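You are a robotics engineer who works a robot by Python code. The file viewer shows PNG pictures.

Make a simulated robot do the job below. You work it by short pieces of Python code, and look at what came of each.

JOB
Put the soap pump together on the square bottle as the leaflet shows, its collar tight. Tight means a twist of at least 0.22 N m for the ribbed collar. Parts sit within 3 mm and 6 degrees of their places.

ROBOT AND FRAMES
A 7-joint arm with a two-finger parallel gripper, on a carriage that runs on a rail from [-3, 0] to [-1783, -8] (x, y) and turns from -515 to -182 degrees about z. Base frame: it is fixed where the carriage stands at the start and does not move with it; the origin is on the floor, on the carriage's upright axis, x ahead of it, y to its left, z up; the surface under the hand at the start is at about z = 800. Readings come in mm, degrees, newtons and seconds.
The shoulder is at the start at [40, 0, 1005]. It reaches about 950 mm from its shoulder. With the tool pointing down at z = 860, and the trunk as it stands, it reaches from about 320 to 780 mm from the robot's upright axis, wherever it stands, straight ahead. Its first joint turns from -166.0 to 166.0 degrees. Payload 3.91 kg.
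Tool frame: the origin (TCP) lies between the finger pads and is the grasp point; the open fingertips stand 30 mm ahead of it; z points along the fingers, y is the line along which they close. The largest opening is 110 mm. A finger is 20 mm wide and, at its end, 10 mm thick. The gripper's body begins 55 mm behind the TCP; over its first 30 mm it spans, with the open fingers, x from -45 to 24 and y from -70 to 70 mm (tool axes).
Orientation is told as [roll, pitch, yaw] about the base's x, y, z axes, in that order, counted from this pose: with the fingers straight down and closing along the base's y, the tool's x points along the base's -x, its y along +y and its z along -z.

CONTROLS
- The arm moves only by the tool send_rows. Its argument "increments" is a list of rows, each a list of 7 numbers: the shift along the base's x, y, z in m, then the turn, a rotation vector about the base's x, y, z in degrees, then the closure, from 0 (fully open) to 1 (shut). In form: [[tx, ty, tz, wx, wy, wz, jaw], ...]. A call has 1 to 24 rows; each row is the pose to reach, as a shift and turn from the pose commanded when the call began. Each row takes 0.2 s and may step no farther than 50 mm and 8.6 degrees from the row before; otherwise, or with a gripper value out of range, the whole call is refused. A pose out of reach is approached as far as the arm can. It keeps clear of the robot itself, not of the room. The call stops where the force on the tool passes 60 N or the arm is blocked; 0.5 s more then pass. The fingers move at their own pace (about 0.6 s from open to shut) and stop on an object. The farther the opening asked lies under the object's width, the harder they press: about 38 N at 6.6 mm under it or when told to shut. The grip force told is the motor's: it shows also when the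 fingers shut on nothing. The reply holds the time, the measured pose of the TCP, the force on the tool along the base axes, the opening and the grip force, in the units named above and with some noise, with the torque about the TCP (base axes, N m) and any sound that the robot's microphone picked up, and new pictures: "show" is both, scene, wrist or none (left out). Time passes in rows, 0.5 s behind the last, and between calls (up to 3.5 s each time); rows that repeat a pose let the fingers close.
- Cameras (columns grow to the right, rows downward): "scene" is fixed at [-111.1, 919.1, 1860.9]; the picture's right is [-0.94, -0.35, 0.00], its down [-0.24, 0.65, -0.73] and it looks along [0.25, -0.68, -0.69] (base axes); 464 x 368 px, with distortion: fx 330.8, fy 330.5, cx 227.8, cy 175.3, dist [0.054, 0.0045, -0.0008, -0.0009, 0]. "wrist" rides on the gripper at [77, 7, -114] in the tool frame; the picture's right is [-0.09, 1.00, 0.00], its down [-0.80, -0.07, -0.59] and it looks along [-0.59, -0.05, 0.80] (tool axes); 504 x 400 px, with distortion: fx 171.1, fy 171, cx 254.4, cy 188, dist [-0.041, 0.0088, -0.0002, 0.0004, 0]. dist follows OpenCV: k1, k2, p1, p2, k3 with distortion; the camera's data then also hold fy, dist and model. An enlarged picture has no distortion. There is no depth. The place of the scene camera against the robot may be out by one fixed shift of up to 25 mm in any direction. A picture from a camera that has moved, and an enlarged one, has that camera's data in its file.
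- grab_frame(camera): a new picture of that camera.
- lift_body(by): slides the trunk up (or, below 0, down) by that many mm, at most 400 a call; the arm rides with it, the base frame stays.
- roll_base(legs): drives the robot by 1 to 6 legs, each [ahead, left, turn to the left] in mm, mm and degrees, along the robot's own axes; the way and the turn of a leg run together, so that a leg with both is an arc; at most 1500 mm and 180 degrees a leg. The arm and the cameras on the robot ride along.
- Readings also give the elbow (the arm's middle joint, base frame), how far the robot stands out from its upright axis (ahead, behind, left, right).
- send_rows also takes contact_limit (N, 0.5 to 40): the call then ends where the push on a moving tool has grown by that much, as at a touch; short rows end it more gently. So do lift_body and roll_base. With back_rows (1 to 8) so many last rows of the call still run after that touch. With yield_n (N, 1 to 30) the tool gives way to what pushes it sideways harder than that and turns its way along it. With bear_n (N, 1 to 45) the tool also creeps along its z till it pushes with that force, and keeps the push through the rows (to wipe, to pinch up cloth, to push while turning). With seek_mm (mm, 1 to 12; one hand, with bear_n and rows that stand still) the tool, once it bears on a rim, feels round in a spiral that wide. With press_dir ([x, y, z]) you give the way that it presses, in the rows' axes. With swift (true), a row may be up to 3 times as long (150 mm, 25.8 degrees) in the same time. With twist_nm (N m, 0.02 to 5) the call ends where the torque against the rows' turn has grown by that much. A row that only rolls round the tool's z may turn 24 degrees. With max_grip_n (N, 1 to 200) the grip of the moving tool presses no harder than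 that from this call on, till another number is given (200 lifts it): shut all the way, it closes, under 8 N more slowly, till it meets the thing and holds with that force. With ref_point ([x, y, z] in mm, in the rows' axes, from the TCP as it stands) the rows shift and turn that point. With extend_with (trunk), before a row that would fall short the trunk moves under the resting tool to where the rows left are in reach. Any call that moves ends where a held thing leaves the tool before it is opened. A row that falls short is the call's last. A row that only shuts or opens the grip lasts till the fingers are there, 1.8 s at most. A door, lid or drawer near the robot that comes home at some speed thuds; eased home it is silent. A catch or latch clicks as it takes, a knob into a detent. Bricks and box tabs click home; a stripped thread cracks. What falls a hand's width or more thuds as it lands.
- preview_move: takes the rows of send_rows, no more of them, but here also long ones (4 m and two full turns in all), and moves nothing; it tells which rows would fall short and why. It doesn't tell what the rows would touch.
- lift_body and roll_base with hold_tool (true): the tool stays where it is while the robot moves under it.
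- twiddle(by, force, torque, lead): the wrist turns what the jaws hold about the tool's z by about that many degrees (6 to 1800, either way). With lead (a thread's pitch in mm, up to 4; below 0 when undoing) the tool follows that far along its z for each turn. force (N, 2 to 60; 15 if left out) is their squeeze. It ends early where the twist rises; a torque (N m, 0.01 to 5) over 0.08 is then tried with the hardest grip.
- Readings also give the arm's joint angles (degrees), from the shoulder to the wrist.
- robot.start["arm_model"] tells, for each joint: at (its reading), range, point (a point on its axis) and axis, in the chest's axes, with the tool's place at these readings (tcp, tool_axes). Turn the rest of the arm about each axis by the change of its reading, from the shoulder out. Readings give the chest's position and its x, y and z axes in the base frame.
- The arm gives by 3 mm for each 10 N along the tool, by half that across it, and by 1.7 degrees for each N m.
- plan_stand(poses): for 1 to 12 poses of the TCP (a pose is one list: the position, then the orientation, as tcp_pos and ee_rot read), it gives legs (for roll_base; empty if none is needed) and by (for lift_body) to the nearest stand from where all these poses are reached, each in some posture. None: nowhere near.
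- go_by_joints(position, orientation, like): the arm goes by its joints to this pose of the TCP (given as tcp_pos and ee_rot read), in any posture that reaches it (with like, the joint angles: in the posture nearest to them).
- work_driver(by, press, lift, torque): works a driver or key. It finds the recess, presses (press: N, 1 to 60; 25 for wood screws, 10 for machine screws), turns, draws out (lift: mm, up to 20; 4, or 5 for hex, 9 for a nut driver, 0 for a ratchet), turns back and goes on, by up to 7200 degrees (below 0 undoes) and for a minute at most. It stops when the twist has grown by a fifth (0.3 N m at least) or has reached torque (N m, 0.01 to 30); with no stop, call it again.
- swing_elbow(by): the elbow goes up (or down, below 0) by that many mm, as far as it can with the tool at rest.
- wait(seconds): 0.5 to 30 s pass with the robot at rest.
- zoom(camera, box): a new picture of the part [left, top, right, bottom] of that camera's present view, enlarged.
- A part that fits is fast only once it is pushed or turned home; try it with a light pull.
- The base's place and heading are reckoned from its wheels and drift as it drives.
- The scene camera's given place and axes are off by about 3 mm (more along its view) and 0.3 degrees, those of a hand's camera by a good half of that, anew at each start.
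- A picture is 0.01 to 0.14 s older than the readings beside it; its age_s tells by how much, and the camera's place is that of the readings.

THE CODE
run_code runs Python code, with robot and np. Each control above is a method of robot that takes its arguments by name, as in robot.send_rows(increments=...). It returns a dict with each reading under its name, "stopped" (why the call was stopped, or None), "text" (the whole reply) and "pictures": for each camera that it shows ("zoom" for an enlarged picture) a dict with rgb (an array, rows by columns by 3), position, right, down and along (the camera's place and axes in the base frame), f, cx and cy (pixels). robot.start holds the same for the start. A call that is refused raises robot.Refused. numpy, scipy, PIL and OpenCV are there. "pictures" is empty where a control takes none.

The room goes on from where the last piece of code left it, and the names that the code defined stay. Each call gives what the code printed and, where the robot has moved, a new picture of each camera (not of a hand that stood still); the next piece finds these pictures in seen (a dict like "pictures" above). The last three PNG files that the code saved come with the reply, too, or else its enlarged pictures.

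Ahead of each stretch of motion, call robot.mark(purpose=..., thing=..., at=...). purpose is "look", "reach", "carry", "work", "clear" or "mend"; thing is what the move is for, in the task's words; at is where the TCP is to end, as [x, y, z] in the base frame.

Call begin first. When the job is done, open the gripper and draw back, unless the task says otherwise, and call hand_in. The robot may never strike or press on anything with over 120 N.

Request:
begin()

```text
The code runs in /workdir/runs/start0.
time_s: 0.0
tcp_pos: [383.6, 300.5, 1184.0]
ee_rot: [0.0, 0.0, -0.1]
force: [1.1, -0.2, 0.5]
ft_torque: [0.02, -0.01, 0.01]
finger_gap: 110.1
grip_force: 0.0
joint angles: [-25.5, 9.1, 18.2, 85.1, -2.8, 86.2, 43.8]
elbow: [122.0, 50.5, 1374.6]
trunk travel left (down, up): [-450.0, 140.0]
robot x, y, heading: [0.6, -1.2, -0.0]
stands out: [439.0, 1993.0, 370.0, 209.0]
chest position: [0.9, -0.8, 1004.9]
chest axes: [[1.0, 0.0, 0.0], [0.0, 1.0, 0.0], [0.0, 0.0, 1.0]]
at 0 s; pictures: scene, wrist
```

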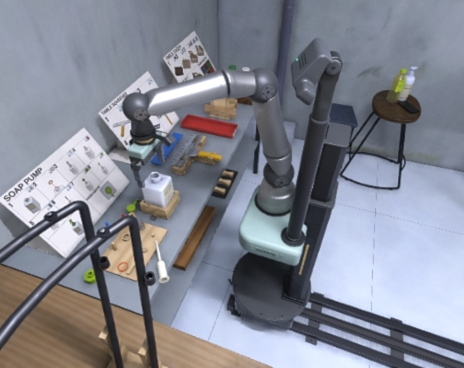

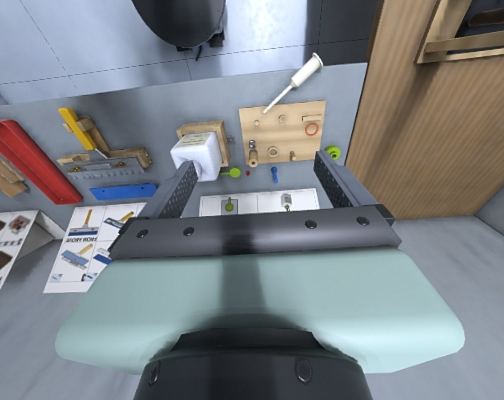

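```python
from PIL import Image
import cv2
print(robot.start.keys())
print(robot.start["arm_model"])
for c,p in robot.start["pictures"].items():
    print(c,{k:v for k,v in p.items() if k!='rgb'})
z1=robot.zoom(camera="scene",box=[0,120,135,255])
z2=robot.zoom(camera="scene",box=[75,165,195,290])
z3=robot.zoom(camera="wrist",box=[165,45,355,215])
for z in (z1,z2,z3):
    p=z['pictures']['zoom']; print(p['rgb'].shape,{k:v for k,v in p.items() if k!='rgb'})
```

```text
dict_keys(['stopped', 'text', 'time_s', 'tcp_pos', 'ee_rot', 'force', 'ft_torque', 'finger_gap', 'grip_force', 'joint angles', 'elbow', 'trunk travel left (down, up)', 'robot x, y, heading', 'stands out', 'chest position', 'chest axes', 'pictures', 'arm_model'])
{'at': [-25.53, 9.06, 18.21, 85.13, -2.84, 86.25, 43.75], 'range': [[-164.0, 164.0], [-84.0, 118.0], [-147.0, 147.0], [2.0, 147.0], [-164.0, 164.0], [-115.0, 115.0], [-172.0, 172.0]], 'point': [[40.0, 0.0, -160.0], [40.0, 0.0, 0.0], [56.2, 7.7, 112.6], [120.9, 51.7, 369.6], [207.0, 131.5, 399.8], [383.6, 300.3, 383.8], [383.6, 300.3, 313.8]], 'axis': [[0.0, 0.0, -1.0], [-0.431, 0.9024, 0.0], [0.1421, 0.0678, 0.9875], [-0.6879, 0.7241, 0.0492], [0.7213, 0.6896, -0.0652], [-0.6911, 0.7228, -0.0002], [0.0003, 0.0, -1.0]], 'slides': [False, False, False, False, False, False, False], 'tcp': [383.7, 300.3, 178.8], 'tool_axes': [[-1.0, 0.0007, -0.0003], [0.0007, 1.0, 0.0], [0.0003, 0.0, -1.0]]}
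scene {'position': array([-111.1,  919.1, 1860.9]), 'right': array([-0.9384, -0.3456,  0.    ]), 'down': array([-0.2378,  0.6456, -0.7257]), 'along': array([ 0.2508, -0.681 , -0.688 ]), 'f': 330.8, 'cx': 227.8, 'cy': 175.3, 'fy': 330.5, 'dist': array([ 0.054 ,  0.0045, -0.0008, -0.0009,  0.    ]), 'model': 'radial', 'age_s': 0.024}
wrist {'position': array([ 308.2,  307.1, 1298.6]), 'right': array([ 0.0891,  0.9961, -0.0016]), 'down': array([ 0.8003, -0.0705,  0.5955]), 'along': array([ 0.5929, -0.0544, -0.8034]), 'f': 171.1, 'cx': 254.4, 'cy': 188.0, 'fy': 171.0, 'dist': array([-0.041 ,  0.0088, -0.0002,  0.0004,  0.    ]), 'model': 'radial', 'age_s': 0.025}
(374, 464, 3) {'position': array([-111.1,  919.1, 1860.9]), 'right': array([-0.9384, -0.3456,  0.    ]), 'down': array([-0.2378,  0.6456, -0.7257]), 'along': array([ 0.2508, -0.681 , -0.688 ]), 'f': 921.6, 'cx': 660.3, 'cy': 153.1, 'age_s': 0.024}
(374, 464, 3) {'position': array([-111.1,  919.1, 1860.9]), 'right': array([-0.9384, -0.3456,  0.    ]), 'down': array([-0.2378,  0.6456, -0.7257]), 'along': array([ 0.2508, -0.681 , -0.688 ]), 'f': 994.2, 'cx': 507.5, 'cy': 30.8, 'age_s': 0.024}
(396, 504, 3) {'position': array([ 308.2,  307.1, 1298.6]), 'right': array([ 0.0891,  0.9961, -0.0016]), 'down': array([ 0.8003, -0.0705,  0.5955]), 'along': array([ 0.5929, -0.0544, -0.8034]), 'f': 385.6, 'cx': 238.9, 'cy': 333.6, 'age_s': 0.025}
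at 0 s; pictures: 002_zoom.png, 003_zoom.png, 004_zoom.png
```

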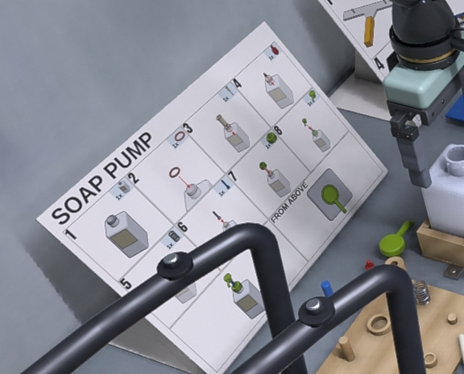

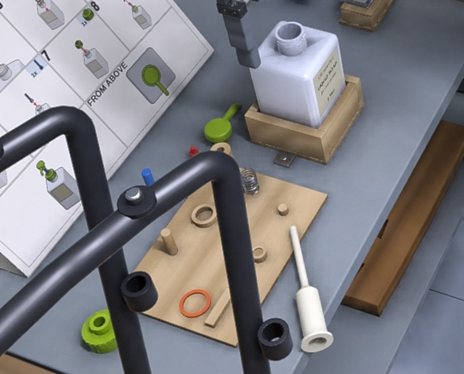

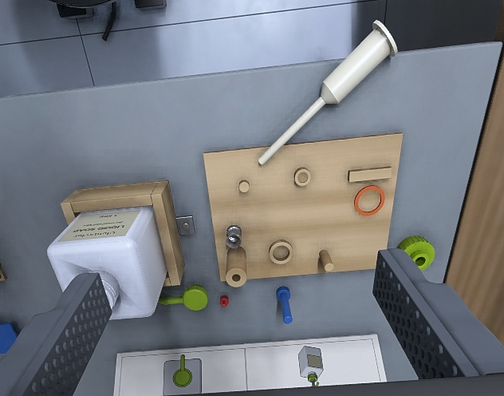

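```python
def Z(cam,box,name=None,scale=2):
    p=robot.zoom(camera=cam,box=box)['pictures']['zoom']
    if name:
        im=Image.fromarray(p['rgb']); im=im.resize((im.width*scale,im.height*scale),Image.LANCZOS); im.save(name)
    return p
a=Z("scene",[50,125,125,185],'a.png')
b=Z("scene",[5,160,80,220],'b.png')
c=Z("scene",[55,160,130,220],'c.png')
```

```text
at 0 s; pictures: a.png, b.png, c.png
```

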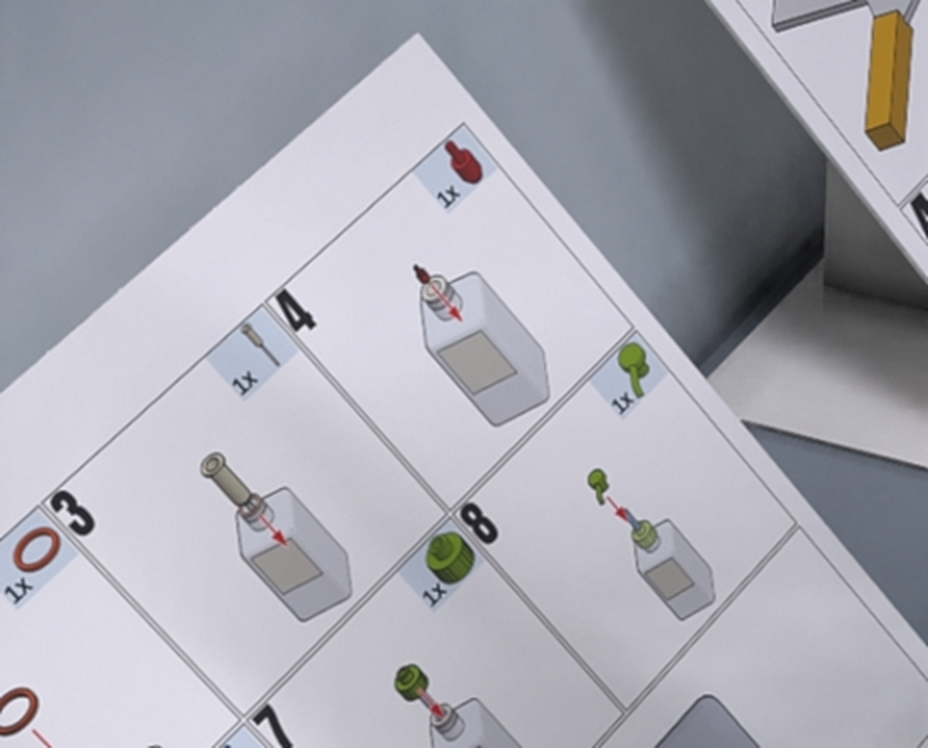

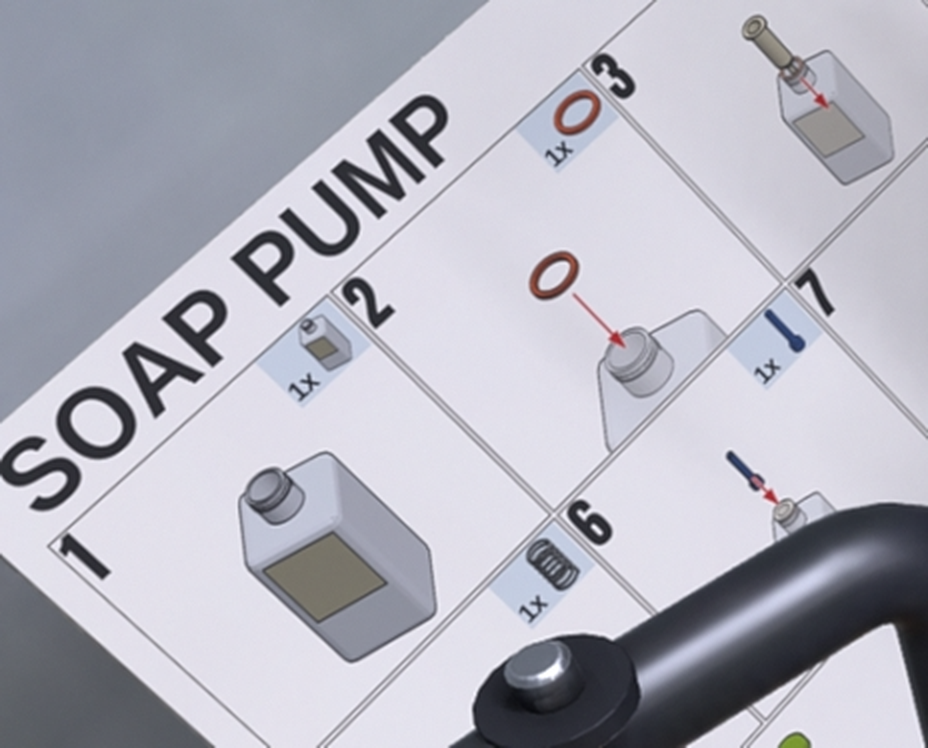

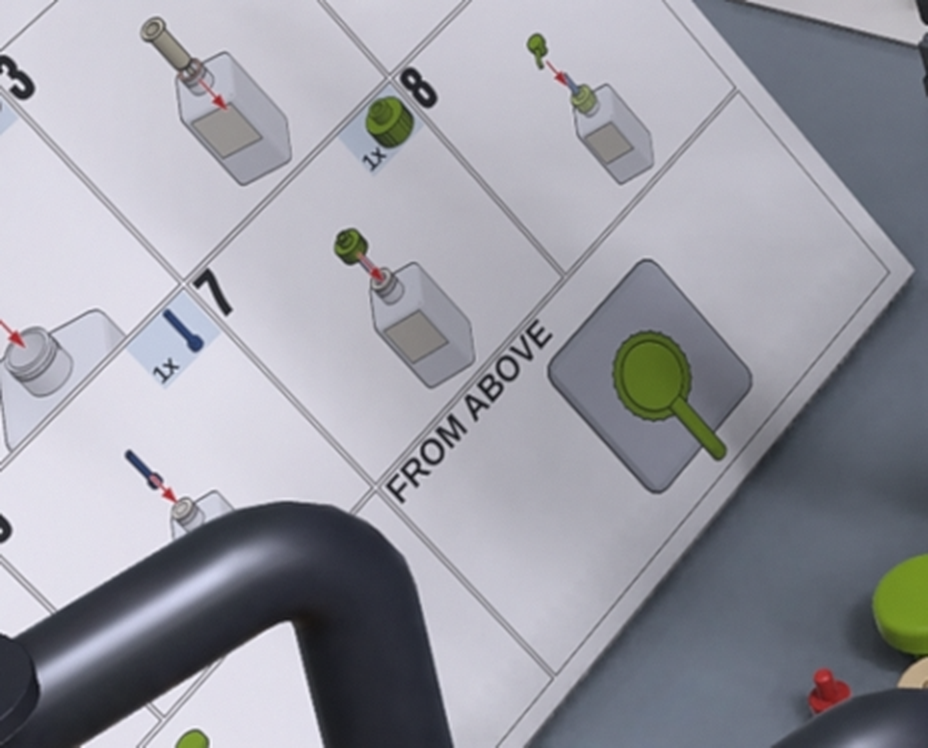

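```python
a=Z("scene",[25,195,100,260],'a.png')
b=Z("scene",[110,165,190,230],'b.png')
c=Z("scene",[90,215,180,290],'c.png')
```

```text
at 0 s; pictures: a.png, b.png, c.png
```

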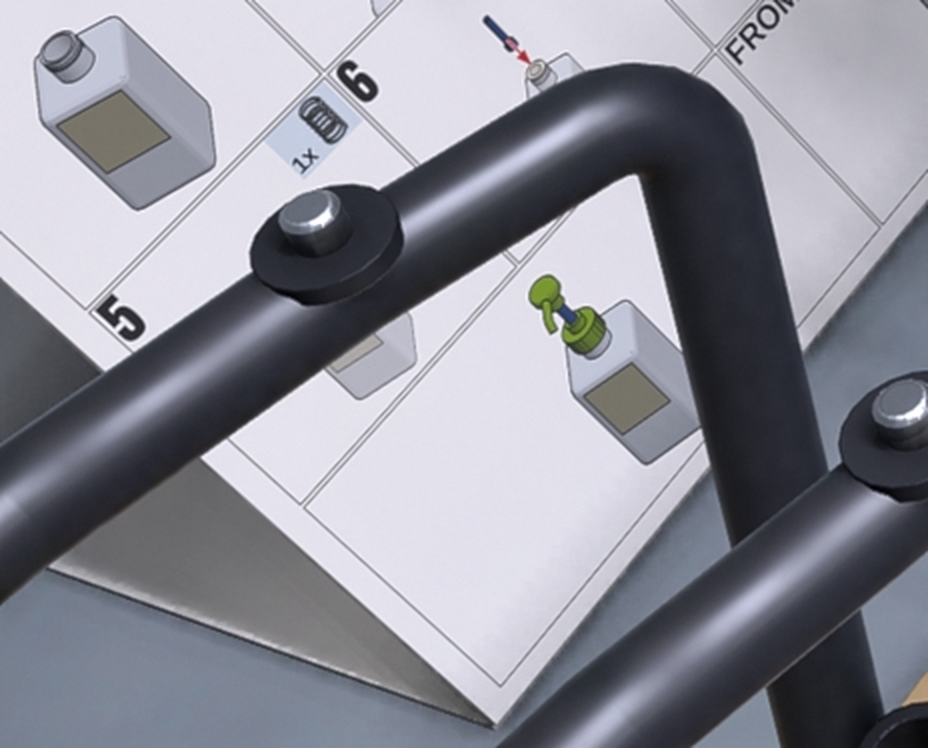

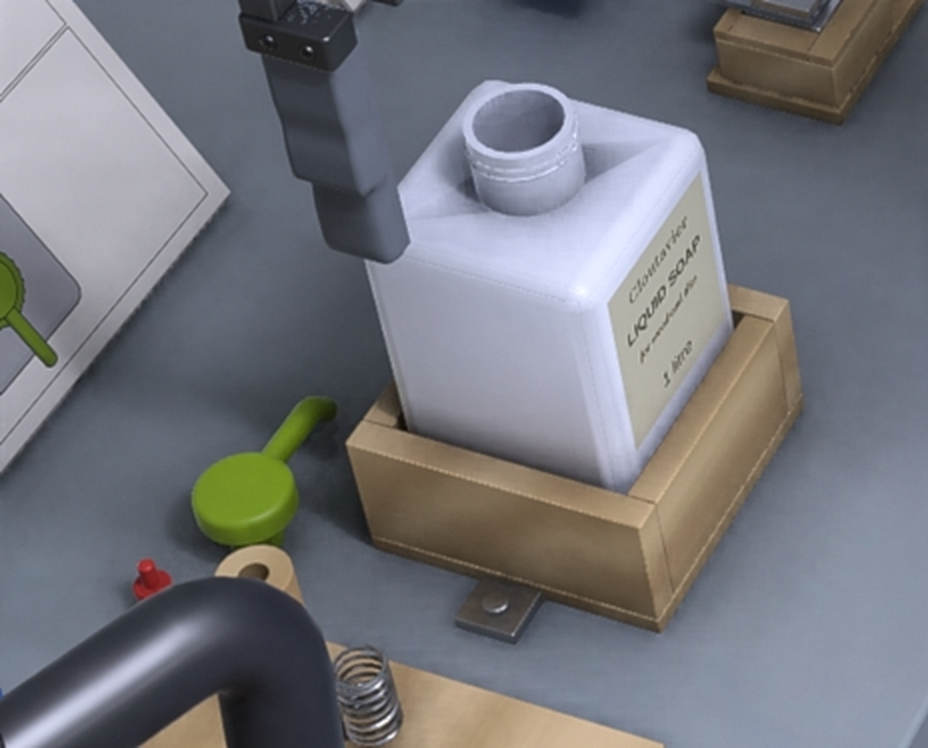

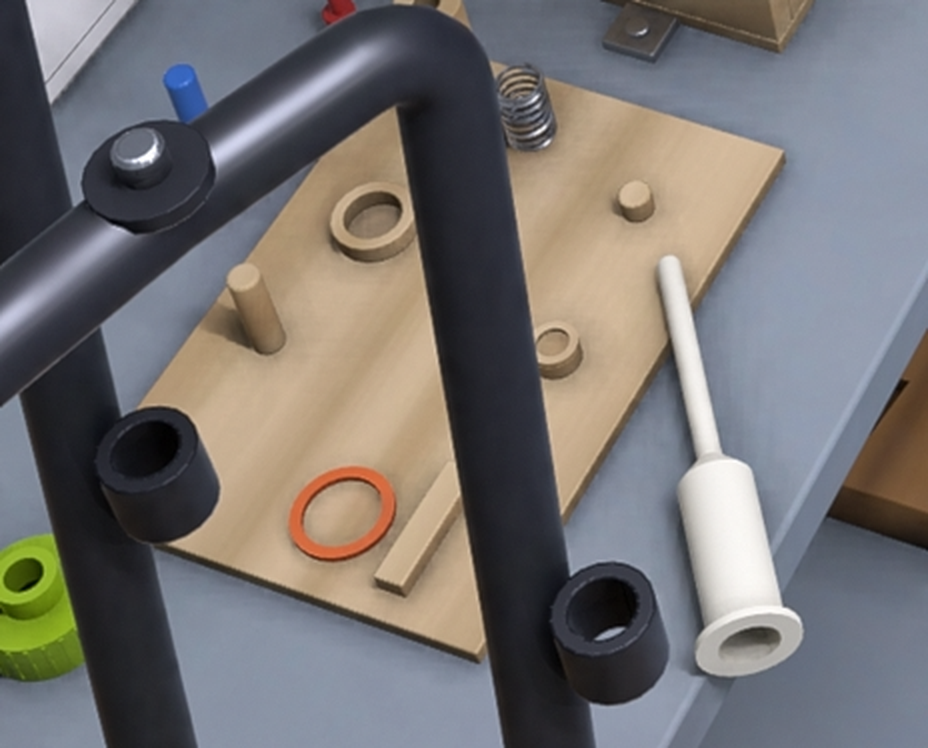

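```python
a=Z("wrist",[210,125,300,195],'a.png')
b=Z("wrist",[265,105,355,175],'b.png')
c=Z("wrist",[250,45,340,120],'c.png')
```

```text
at 0 s; pictures: a.png, b.png, c.png
```

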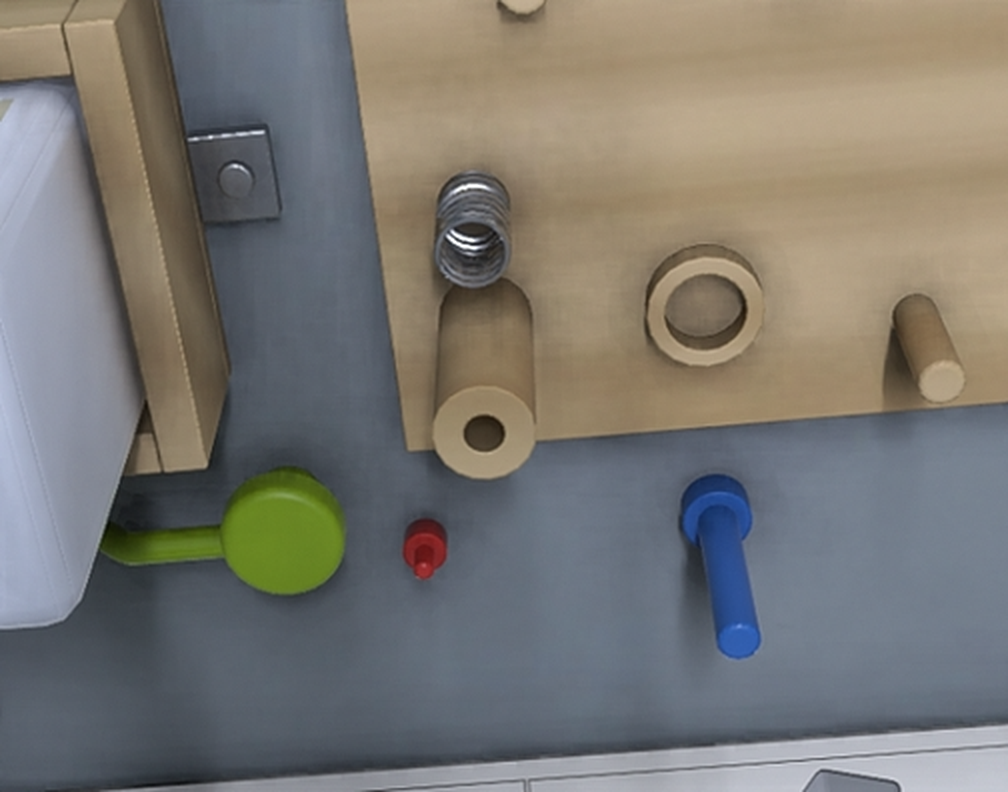

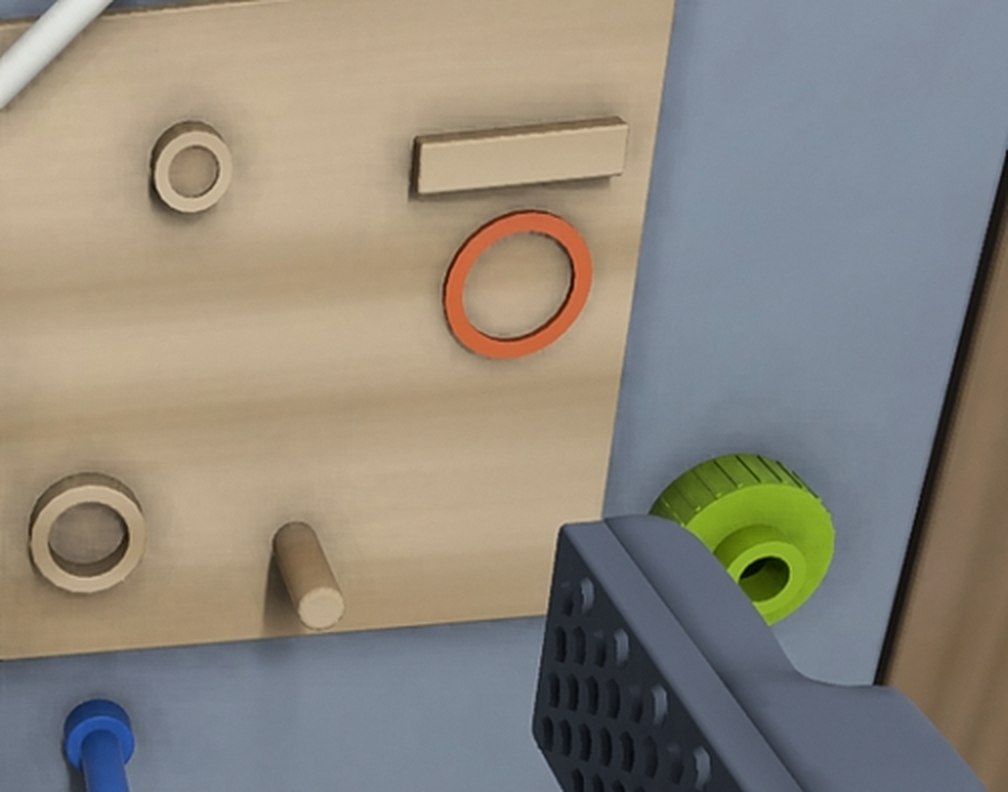

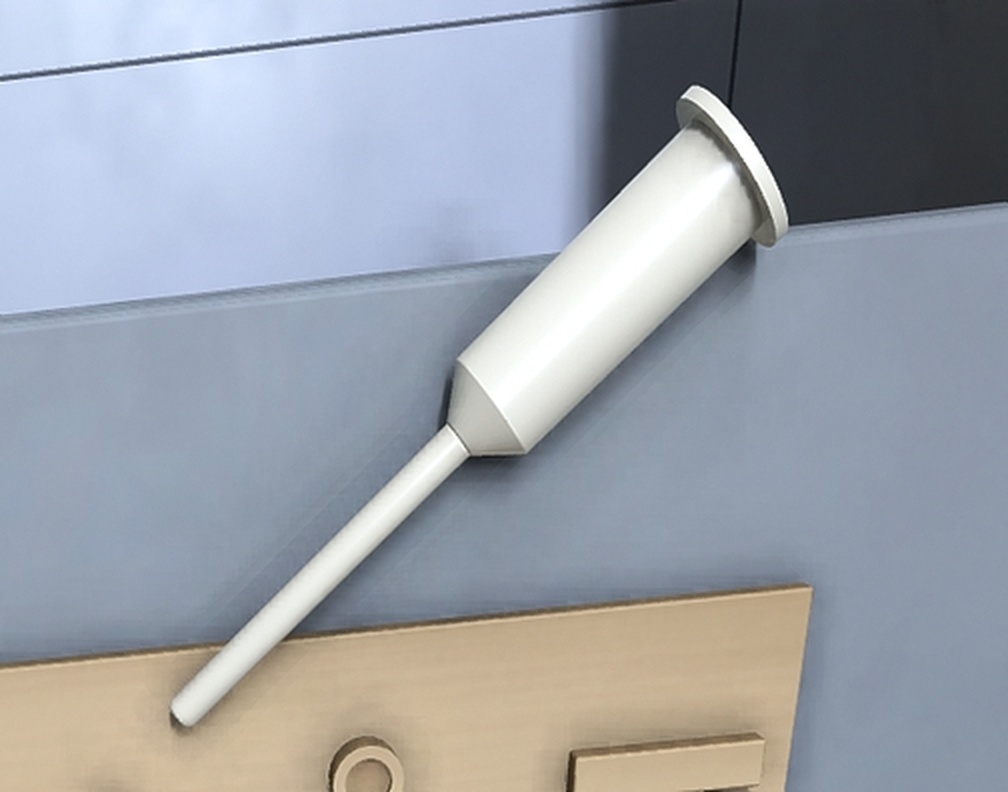

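```python
from scipy.spatial.transform import Rotation as Rot
from scipy.optimize import least_squares
from PIL import ImageDraw
np.set_printoptions(precision=2,suppress=True,linewidth=150)
SH=np.zeros(3)  # scene shift
def ray(p,u,v):
    fy=p.get('fy',p['f'])
    x=(u-p['cx'])/p['f']; y=(v-p['cy'])/fy
    if p.get('dist') is not None:
        K=np.array([[p['f'],0,p['cx']],[0,fy,p['cy']],[0,0,1.]])
        x,y=cv2.undistortPoints(np.array([[[u,v]]],float),K,np.array(p['dist']))[0,0]
    d=np.array(p['along'])+x*np.array(p['right'])+y*np.array(p['down'])
    return np.array(p['position'],float),d/np.linalg.norm(d)
def proj(p,X):
    X=np.atleast_2d(X)-np.array(p['position'])
    c=np.stack([X@p['right'],X@p['down'],X@p['along']],1)
    x=c[:,0]/c[:,2];y=c[:,1]/c[:,2]
    if p.get('dist') is not None:
        k1,k2,p1,p2,k3=p['dist'];r2=x*x+y*y;k=1+k1*r2+k2*r2**2
        x,y=x*k+2*p1*x*y+p2*(r2+2*x*x),y*k+p1*(r2+2*y*y)+2*p2*x*y
    return np.stack([p['cx']+p['f']*x,p['cy']+p.get('fy',p['f'])*y],1)
def atz(p,u,v,z):
    o,d=ray(p,u,v); return o+d*(z-o[2])/d[2]
def tri(rays):
    A=np.zeros((3,3));b=np.zeros(3)
    for o,d in rays:
        M=np.eye(3)-np.outer(d,d);A+=M;b+=M@o
    X=np.linalg.solve(A,b)
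    return X,[np.linalg.norm((np.eye(3)-np.outer(d,d))@(X-o)) for o,d in rays]
def up(p,s=2):
    q=dict(p); im=Image.fromarray(p['rgb']); q['rgb']=np.array(im.resize((im.width*s,im.height*s),Image.LANCZOS))
    q['f']=p['f']*s; q['cx']=(p['cx']+.5)*s-.5; q['cy']=(p['cy']+.5)*s-.5
    if 'fy' in p: q['fy']=p['fy']*s
    return q
def Z(cam,box,name=None,s=2):
    p=up(robot.zoom(camera=cam,box=[float(x) for x in box])['pictures']['zoom'],s); p['cam']=cam
    if name: Image.fromarray(p['rgb']).save(name)
    return p
W0a,W0b,W0c=up(a),up(b),up(c)
S0a=Z("scene",[110,165,190,230]); S0b=Z("scene",[90,215,180,290])
pairs={
 'screw':((S0a,496,603),(W0a,236,180)),
 'red top':((S0a,146,565),(W0a,423,570)),
 'head top':((S0a,245,487),(W0a,283,538)),
 'blue top':((S0b,180,74),(W0a,738,640)),
 'peg top':((S0b,244,277),(W0a,941,381)),
 'ring top':((S0b,372,213),(W0a,705,311)),
 'sm ring':((S0b,556,341),(W0b,192,172)),
 'gasket':((S0b,343,512),(W0b,518,285)),
 'collar top':((S0b,24,575),(W0b,765,577)),
 'spring top':((S0a,361,662),(W0a,473,252)),
 'post':((S0a,254,572),(W0a,484,432)),
 'board corner':((S0b,480,654),(W0c,809,588)),
 'tube tip':((S0b,667,261),(W0c,182,715)),
}
for k,(s,w) in pairs.items():
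    print(k,*tri([ray(*s),ray(*w)]),atz(*w,800))
```

```text
screw [480.61 217.51 808.21] [np.float64(8.51807440094057), np.float64(8.518074400940584)] [492.16 218.52 800.  ]
red top [590.15 258.28 833.58] [np.float64(7.8604109307131225), np.float64(7.860410930713183)] [620.42 254.92 800.  ]
head top [571.46 221.22 841.78] [np.float64(7.62872091715527), np.float64(7.628720917155107)] [605.16 213.54 800.  ]
blue top [587.16 343.59 885.04] [np.float64(7.353243676805708), np.float64(7.353243676805866)] [655.33 351.65 800.  ]
peg top [531.88 398.18 854.53] [np.float64(8.071432695517903), np.float64(8.07143269551825)] [569.5  411.42 800.  ]
ring top [522.45 340.58 822.84] [np.float64(7.826823788840262), np.float64(7.826823788840081)] [541.62 343.98 800.  ]
sm ring [429.   367.05 819.79] [np.float64(9.103186560976662), np.float64(9.103186560976596)] [443.28 372.96 800.  ]
gasket [466.31 451.79 813.31] [np.float64(8.458269237127267), np.float64(8.458269237127226)] [479.56 458.82 800.  ]
collar top [542.79 519.8  836.75] [np.float64(7.960799712723022), np.float64(7.960799712723151)] [571.11 539.61 800.  ]
spring top [489.07 280.99 847.97] [np.float64(8.596619174009827), np.float64(8.596619174009746)] [518.31 280.41 800.  ]
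post [520.32 282.12 884.61] [np.float64(7.894159754426011), np.float64(7.894159754426091)] [574.33 278.21 800.  ]
board corner [394.38 481.55 806.94] [np.float64(9.230176685117508), np.float64(9.230176685117527)] [404.56 488.   800.  ]
tube tip [409.91 318.65 813.88] [np.float64(8.539324778104525), np.float64(8.539324778104488)] [421.12 322.45 800.  ]
at 0 s; pictures: 014_zoom.png, 015_zoom.png
```

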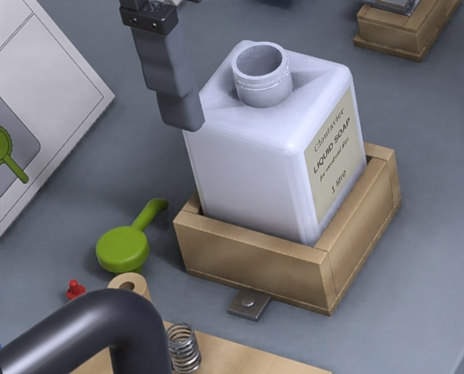

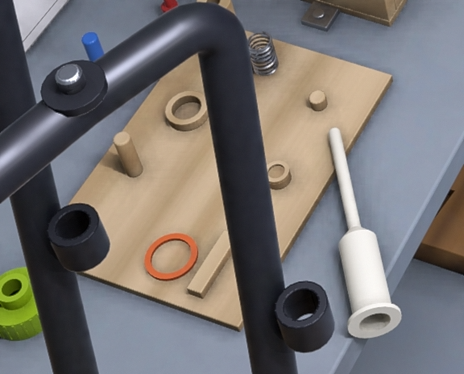

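```python
Sg=Z("scene",[105,120,185,195],'a.png')
Wr=Z("wrist",[330,0,504,140],'b.png')
Sr=Z("scene",[0,190,220,368],'c.png')
T=np.array(robot.start['tcp_pos'])
for nm,X in {'tipL':T+[0,55,-30],'tipR':T+[0,-55,-30],'tcp':T}.items(): print(nm,proj(Sg,X))
```

```text
tipL [[389.7  656.02]]
tipR [[570.   429.12]]
tcp [[466.74 467.01]]
at 0 s; pictures: a.png, b.png, c.png
```

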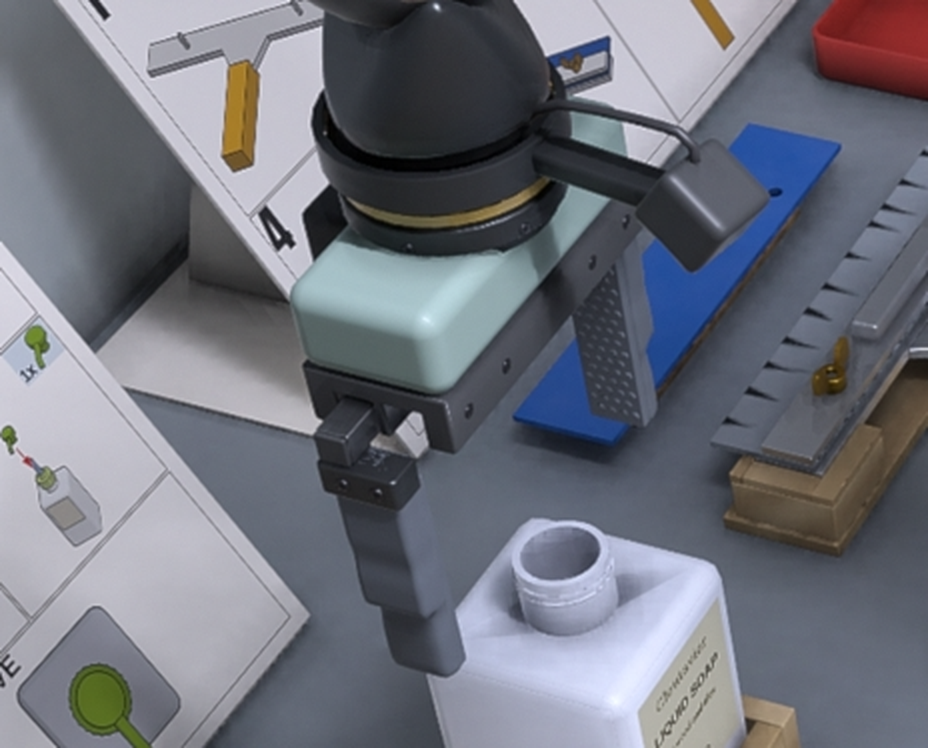

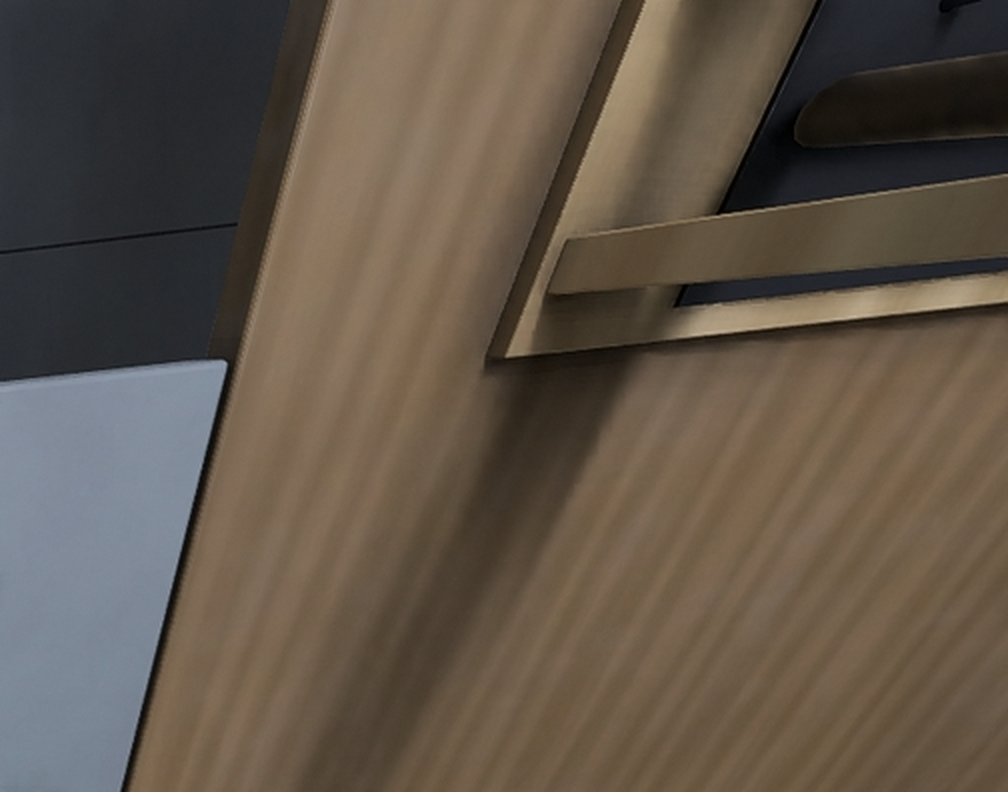

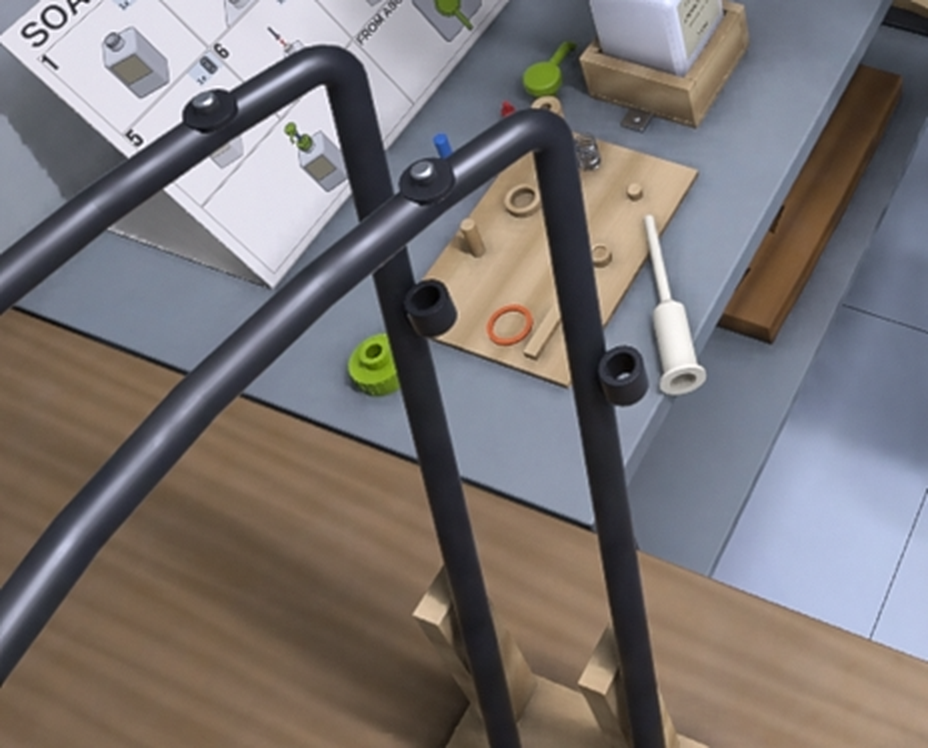

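```python
def sh(p,s):
    q=dict(p); q['position']=np.array(p['position'])+s; return q
obs=[(T+[0,-55,-30],(616,419.5)),(T+[0,65,-30],(421,669)),(np.array([308.2,307.1,1298.6]),None)]
def res(s):
    r=[]
    for X,uv in obs[:2]:
        o,d=ray(sh(Sg,s),*uv); r+=list((np.eye(3)-np.outer(d,d))@(X-o))
    for k,(s_,w) in pairs.items():
        o1,d1=ray(sh(s_[0],s),*s_[1:]);o2,d2=ray(*w); n=np.cross(d1,d2);n/=np.linalg.norm(n)
        r.append(0.4*n@(o1-o2))
    return np.array(r+list(s*0.02))
f=least_squares(res,np.zeros(3));print(f.x,f.fun)
SH=f.x
for k,(s,w) in pairs.items():
    print(k,tri([ray(sh(s[0],SH),*s[1:]),ray(*w)])[0])
print('tablecorner',tri([ray(sh(Sr,SH),592,528),ray(Wr,224,361)]))
print('rack base',atz(sh(Sr,SH),520,720,800),atz(Wr,490,360,800))
```

```text
[19.92  1.17 -8.31] [-2.03 -0.61 -0.8  -1.8  -0.15 -1.11 -0.39 -1.23 -0.81 -1.24 -1.09 -0.55 -0.9  -0.79 -1.14 -0.83 -0.79 -1.02 -0.23  0.4   0.02 -0.17]
screw [490.99 218.72 801.86]
red top [606.94 256.84 818.64]
head top [588.94 218.26 825.27]
blue top [602.   344.95 873.87]
peg top [542.84 401.07 847.97]
ring top [533.6  342.68 815.55]
sm ring [437.35 370.2  817.79]
gasket [474.77 455.13 810.98]
collar top [551.87 523.52 833.46]
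spring top [500.29 282.32 840.19]
post [534.09 282.33 873.3 ]
board corner [401.92 484.78 807.38]
tube tip [417.89 321.94 813.06]
tablecorner (array([326.82, 576.64, 797.45]), [np.float64(0.7345022704801393), np.float64(0.7345022704801997)])
rack base [302.38 710.14 800.  ] [337.36 690.91 800.  ]
at 0 s; pictures: none, as the robot has not moved
```

```python
L1=Z("scene",[0,122,135,262],None,2)
sc=robot.start['pictures']['scene']
tiles=[Z("scene",b,None,2) for b in ([50,125,125,185],[5,160,80,220],[55,160,130,220],[25,195,100,260],[0,180,75,240],[55,185,130,245])]
# leaflet corners from the first enlargement (002): TL, TR, BR, BL
z1p=z1['pictures']['zoom']
cs=[(37,218),(265,22),(388,171),(212,379)]
def norm(p,u,v): return np.array([(u-p['cx'])/p['f'],(v-p['cy'])/p['f']])
cn=np.array([norm(z1p,*c_) for c_ in cs],np.float32)
cn[3]=norm(tiles[3],497,727)
Wd,Hd=1400,1100
H=cv2.getPerspectiveTransform(np.float32([[0,0],[Wd,0],[Wd,Hd],[0,Hd]]),cn)
out=np.zeros((Hd,Wd,3),np.uint8)
for t in [L1]+tiles:
    K=np.array([[t['f'],0,t['cx']],[0,t['f'],t['cy']],[0,0,1]])
    w=cv2.warpPerspective(t['rgb'],K@H,(Wd,Hd),flags=cv2.INTER_CUBIC|cv2.WARP_INVERSE_MAP)
    m=cv2.warpPerspective(np.ones(t['rgb'].shape[:2],np.uint8),K@H,(Wd,Hd),flags=cv2.INTER_NEAREST|cv2.WARP_INVERSE_MAP)
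    m=cv2.erode(m,np.ones((5,5)))>0
    out[m]=w[m]
Image.fromarray(out).save('a.png')
Wl=Z("wrist",[200,180,320,225],'b.png')
Wb=Z("wrist",[160,110,240,190],'c.png')
```

```text
at 0 s; pictures: a.png, b.png, c.png
```

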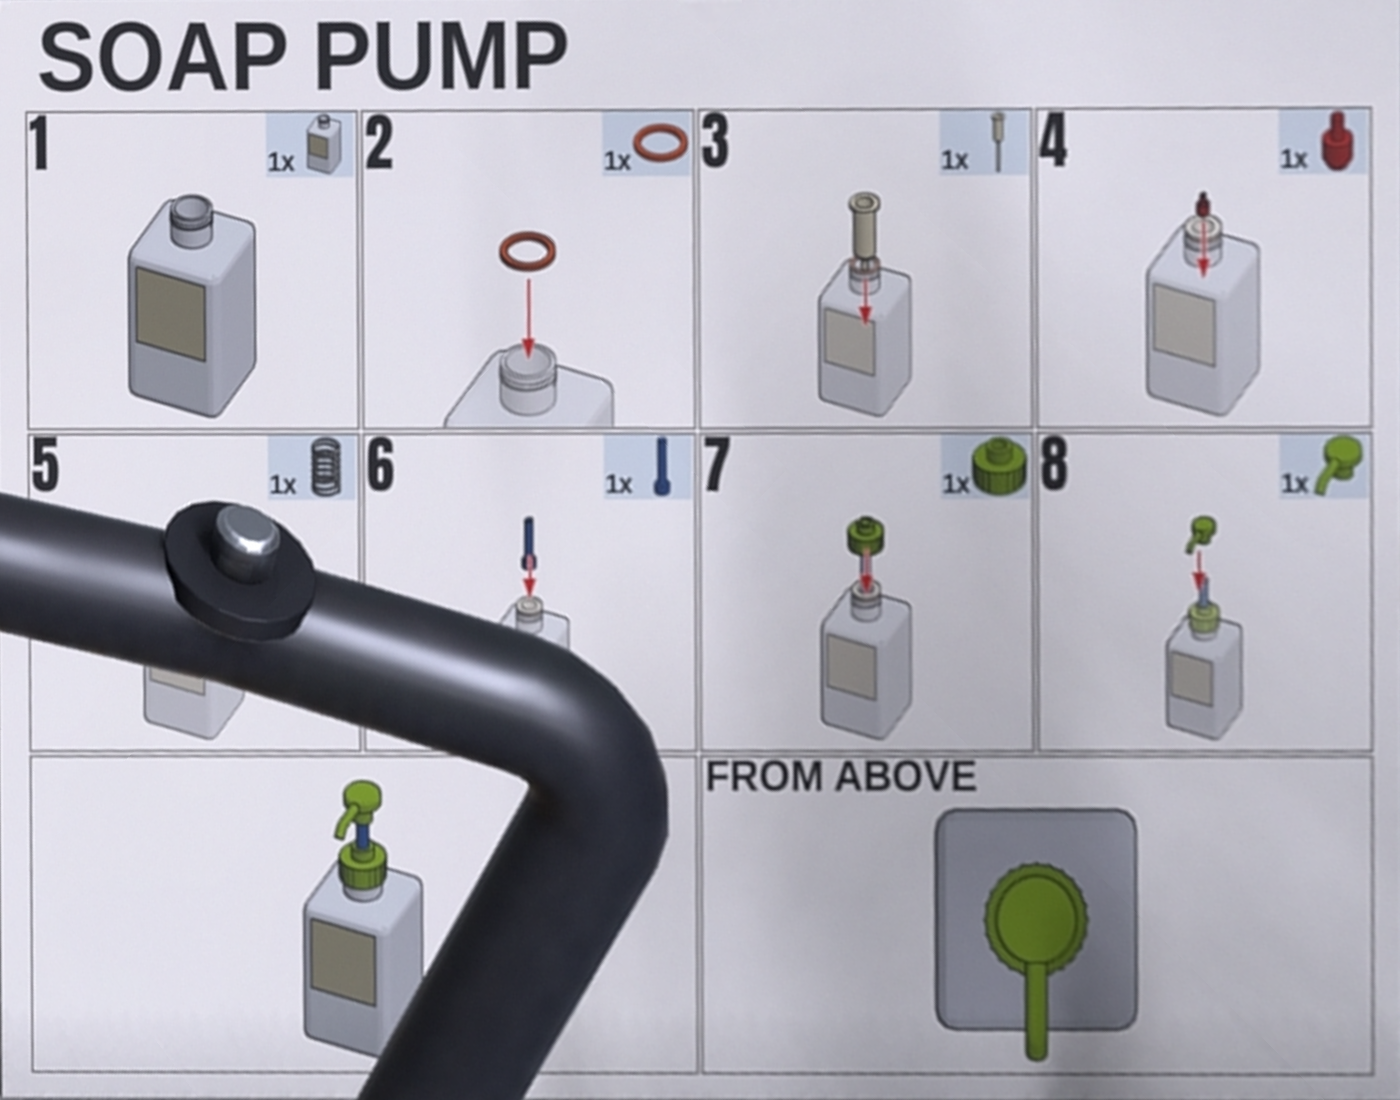

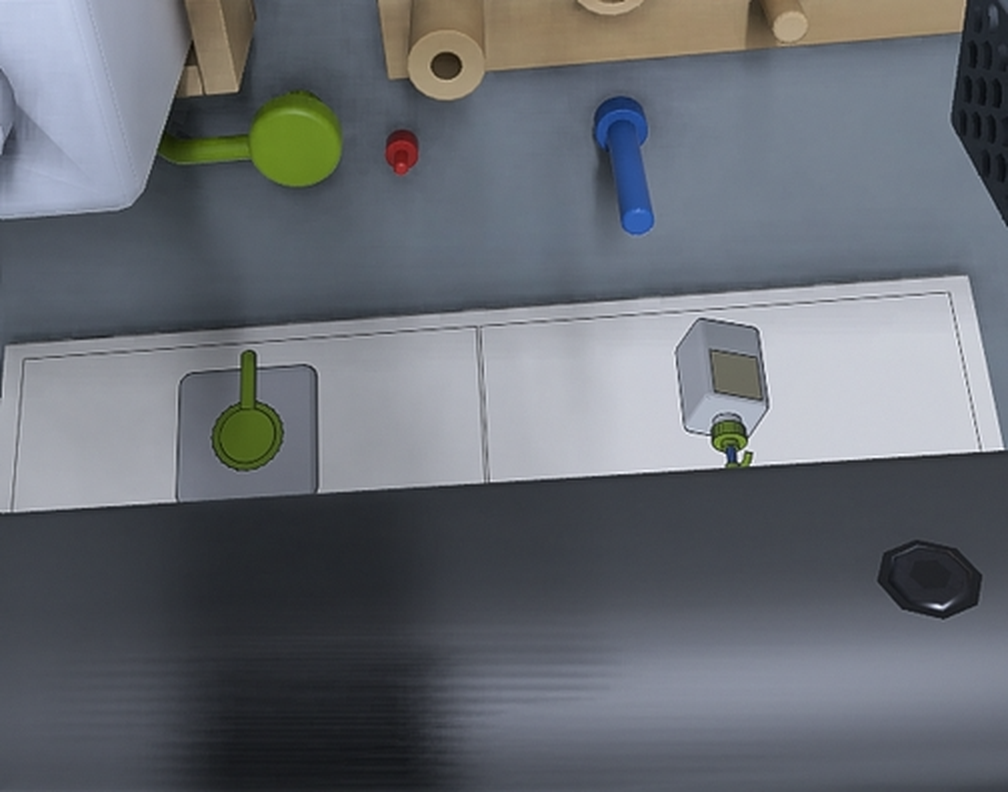

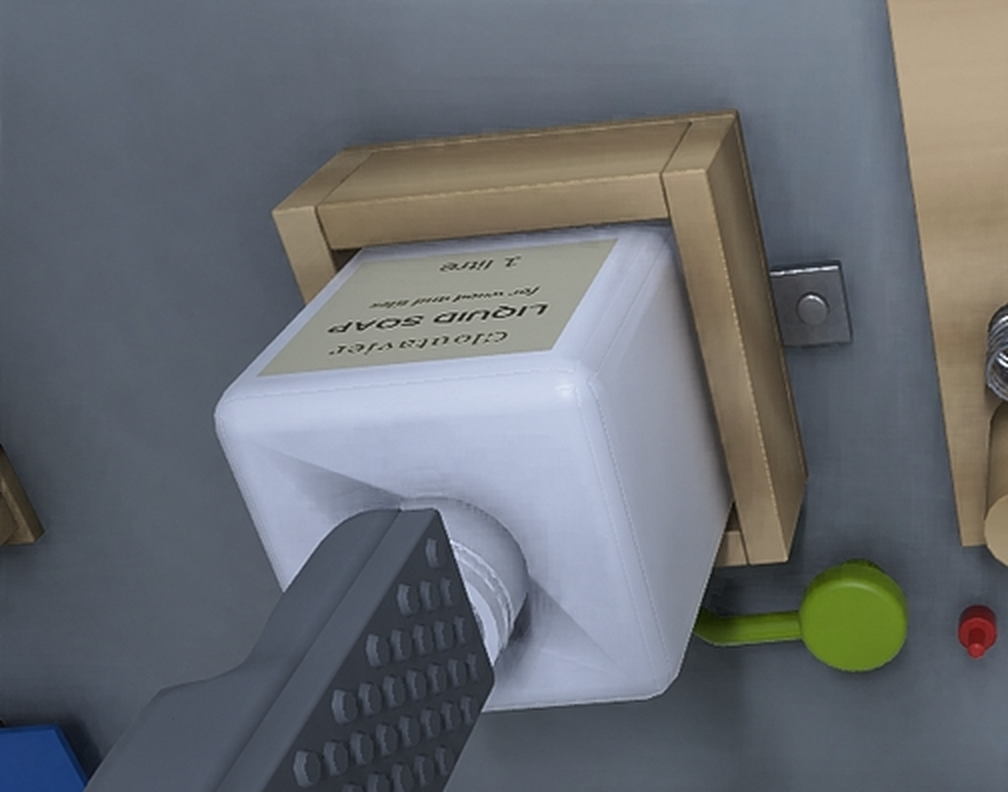

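```python
Sa,Sb=sh(S0a,SH),sh(S0b,SH)
for k,(s,w) in {'holder top near-left':((Sa,641,531),(Wb,706,169)),'holder top near-right':((Sa,783,297),(Wb,272,212)),'holder top far-left':((Sa,346,444),(Wb,787,561)),
  'holder bottom near-left':((Sa,661,631),(Wb,738,112)),'label top left':((Sa,607,303),(Wb,552,350)),'label top right':((Sa,701,170),(Wb,257,377)),
  'bottle corner':((Sa,580,297),(Wb,578,378))}.items():
    print(k,*tri([ray(*s),ray(*w)]))
for z in (960,970,980,990): print(z,atz(Sa,519,118,z),np.linalg.norm(atz(Sa,463,118,z)-atz(Sa,575,118,z)),np.linalg.norm(atz(Sa,473,118,z)-atz(Sa,566,118,z)))
# gasket
print('gasket',[atz(W0b,u,v,810) for u,v in ((444,292),(592,275),(530,211),(505,358))])
print('gasket in',[atz(W0b,u,v,810) for u,v in ((462,290),(575,278),(527,231),(508,340))])
print('bar',[atz(W0b,u,v,815) for u,v in ((420,145),(627,123),(627,173),(419,193))])
# body
print('tip',tri([ray(Sb,667,261),ray(W0c,182,715)]))
print('tube root',tri([ray(Sb,709,458),ray(W0c,459,441)]))
print('shoulder',tri([ray(Sb,716,486),ray(W0c,492,406)]))
print('flange top',tri([ray(Sb,749,644),ray(W0c,742,160)]))
for nm,(p1,p2),z in (('flange',((688,90),(780,243)),818),('barrel',((458,360),(527,453)),817),('barrel',((682,127),(753,235)),818),('tube',((446,426),(470,456)),816)):
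    A,B=atz(W0c,*p1,z),atz(W0c,*p2,z);print(nm,A,B,np.linalg.norm(A-B))
print('edge',atz(W0c,0,318,800),atz(W0c,1007,205,800))
```

```text
holder top near-left [433.04 205.84 850.19] [np.float64(0.22957600441571), np.float64(0.22957600441576692)]
holder top near-right [434.94  88.81 851.58] [np.float64(1.5736832211963423), np.float64(1.5736832211962526)]
holder top far-left [550.24 206.02 850.43] [np.float64(1.3531737822277121), np.float64(1.3531737822277774)]
holder bottom near-left [432.66 206.4  796.76] [np.float64(0.3331165805851189), np.float64(0.3331165805850354)]
label top left [446.89 180.86 933.8 ] [np.float64(0.18317849229888045), np.float64(0.18317849229912223)]
label top right [449.94 107.69 927.85] [np.float64(0.2525542804109042), np.float64(0.25255428041079125)]
bottle corner [451.33 187.96 941.94] [np.float64(0.30200342108438893), np.float64(0.30200342108420847)]
960 [501.28 134.75 960.  ] 38.163862403663565 31.689635745899235
970 [494.64 143.55 970.  ] 37.73629812628097 31.334604694144055
980 [488.   152.35 980.  ] 37.308733848898555 30.979573642388946
990 [481.37 161.15 990.  ] 36.88116957151597 30.624542590633727
gasket [array([476.24, 436.89, 810.  ]), array([475.22, 474.47, 810.  ]), array([457.61, 456.72, 810.  ]), array([495.22, 454.49, 810.  ])]
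gasket in [array([476.14, 441.49, 810.  ]), array([475.61, 470.21, 810.  ]), array([462.53, 456.53, 810.  ]), array([490.42, 454.76, 810.  ])]
bar [array([437.8 , 426.55, 815.  ]), array([437.13, 476.3 , 815.  ]), array([448.98, 478.  , 815.  ]), array([449.24, 427.22, 815.  ])]
tip (array([417.89, 321.94, 813.06]), [np.float64(0.2823621540613443), np.float64(0.28236215406139564)])
tube root (array([361.21, 392.58, 814.4 ]), [np.float64(0.2462378746073728), np.float64(0.24623787460736005)])
shoulder (array([354.67, 400.61, 811.81]), [np.float64(0.4611040776619737), np.float64(0.46110407766193906)])
flange top (array([312.3 , 453.21, 816.13]), [np.float64(0.13787520542764603), np.float64(0.1378752054277459)])
flange [299.02 439.27 818.  ] [328.44 463.42 818.  ] 38.060332524236074
barrel [344.54 391.33 817.  ] [365.14 408.8  817.  ] 27.01080345348074
barrel [305.36 438.71 818.  ] [326.39 457.08 818.  ] 27.923581087086824
tube [357.84 389.16 816.  ] [364.66 395.21 816.  ] 9.121380107750968
edge [327.37 283.6  800.  ] [326.58 521.1  800.  ]
at 0 s; pictures: none, as the robot has not moved
```

```python
R0=np.diag([-1.,1,-1])
def RM(rpy): return Rot.from_euler('xyz',rpy,degrees=True).as_matrix()@R0
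def RPY(R): return Rot.from_matrix(R@R0.T).as_euler('xyz',degrees=True)
ST={'r':robot.start,'jaw':0.0}
def cur(): r=ST['r']; return np.array(r['tcp_pos'],float),RM(r['ee_rot'])
def J(gap): return float(np.clip(1-gap/110.,0,1))
def show(r):
    print({k:r.get(k) for k in ('stopped','time_s','tcp_pos','ee_rot','force','ft_torque','finger_gap','grip_force','joint angles')})
    ex=[l for l in r['text'].split('\n') if not l.split(':')[0] in r or l.startswith('sound')]
    print('  ',ex)
def torows(poses):
    p0,Rc=cur()
    return [list(map(float,(p-p0)/1000))+list(map(float,Rot.from_matrix(R@Rc.T).as_rotvec(degrees=True)))+[float(j)] for p,R,j in poses]
def send(poses,**kw):
    r=robot.send_rows(increments=torows(poses),**kw); ST['r']=r; ST['jaw']=poses[-1][2]; show(r); return r
def path(wps,step=42.,astep=7.5,blend=40.,nmin=3,start=None):
    """smooth rows through waypoints (p,R,jaw), corners rounded, eased at both ends"""
    p0,Rc=cur(); W=[start or (p0,Rc,ST['jaw'])]+[(np.array(p,float),R,j) for p,R,j in wps]
    P=[];Q=[];JJ=[]
    for (pa,Ra,ja),(pb,Rb,jb) in zip(W[:-1],W[1:]):
        rv=Rot.from_matrix(Rb@Ra.T).as_rotvec()
        n=max(2,int(max(np.linalg.norm(pb-pa),np.degrees(np.linalg.norm(rv))*step/astep)))
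        for t in np.arange(n)/n:
            P.append(pa+(pb-pa)*t);Q.append((Rot.from_rotvec(rv*t)*Rot.from_matrix(Ra)).as_quat());JJ.append(ja+(jb-ja)*t)
    P.append(W[-1][0]);Q.append(Rot.from_matrix(W[-1][1]).as_quat());JJ.append(W[-1][2])
    P=np.array(P);Q=np.array(Q);JJ=np.array(JJ);N=len(P)
    for i in range(1,N):
        if Q[i]@Q[i-1]<0:Q[i]*=-1
    P2=P.copy();Q2=Q.copy()
    for i in range(N):
        h=int(min(blend,i,N-1-i)); P2[i]=P[i-h:i+h+1].mean(0);Q2[i]=Q[i-h:i+h+1].mean(0)
    Rq=Rot.from_quat(Q2)
    ds=np.maximum(np.linalg.norm(np.diff(P2,axis=0),axis=1)/step,np.degrees((Rq[1:]*Rq[:-1].inv()).magnitude())/astep)+1e-6
    s=np.r_[0,np.cumsum(ds)];L=s[-1]
    n=max(nmin,int(np.ceil(L+ (2.0 if L>2 else L))))
    v=np.minimum(1,np.minimum(np.arange(n)+.7,n-np.arange(n)-.5)/2.3)
    while v.sum()<L*0.97:
        n+=1; v=np.minimum(1,np.minimum(np.arange(n)+.7,n-np.arange(n)-.5)/2.3)
    ss=np.cumsum(v)/v.sum()*L
    out=[]
    for x in ss:
        out.append((np.array([np.interp(x,s,P2[:,k]) for k in range(3)]),Rot.from_quat([np.interp(x,s,Q2[:,k]) for k in range(4)]).as_matrix(),float(np.interp(x,s,JJ))))
    return out
def line(p,R=None,j=None,step=2.5):
    p0,Rc=cur(); R=Rc if R is None else R; j=ST['jaw'] if j is None else j
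    n=min(24,max(1,int(np.ceil(np.linalg.norm(np.array(p)-p0)/step))))
    rv=Rot.from_matrix(R@Rc.T).as_rotvec()
    return [(p0+(np.array(p)-p0)*t,Rot.from_rotvec(rv*t).as_matrix()@Rc,j) for t in np.arange(1,n+1)/n]
F0L=Z("wrist",[150,140,234,207],'a.png');F0R=Z("wrist",[290,135,374,202],'b.png')
for p,y in ((F0L,-55),(F0R,55)):
    print(proj(p,[T+[-10,y,-30],T+[10,y,-30]]))
rows=path([((476,455.5,880),RM([0,0,0]),J(54))])
print(len(rows)); print(robot.preview_move(increments=torows(rows))['text'])
```

```text
[[545.81 198.31]
 [614.85 410.51]]
[[297.52 143.74]
 [268.09 371.42]]
11
every row is in reach
at 0 s; pictures: scene, wrist, a.png, b.png
```

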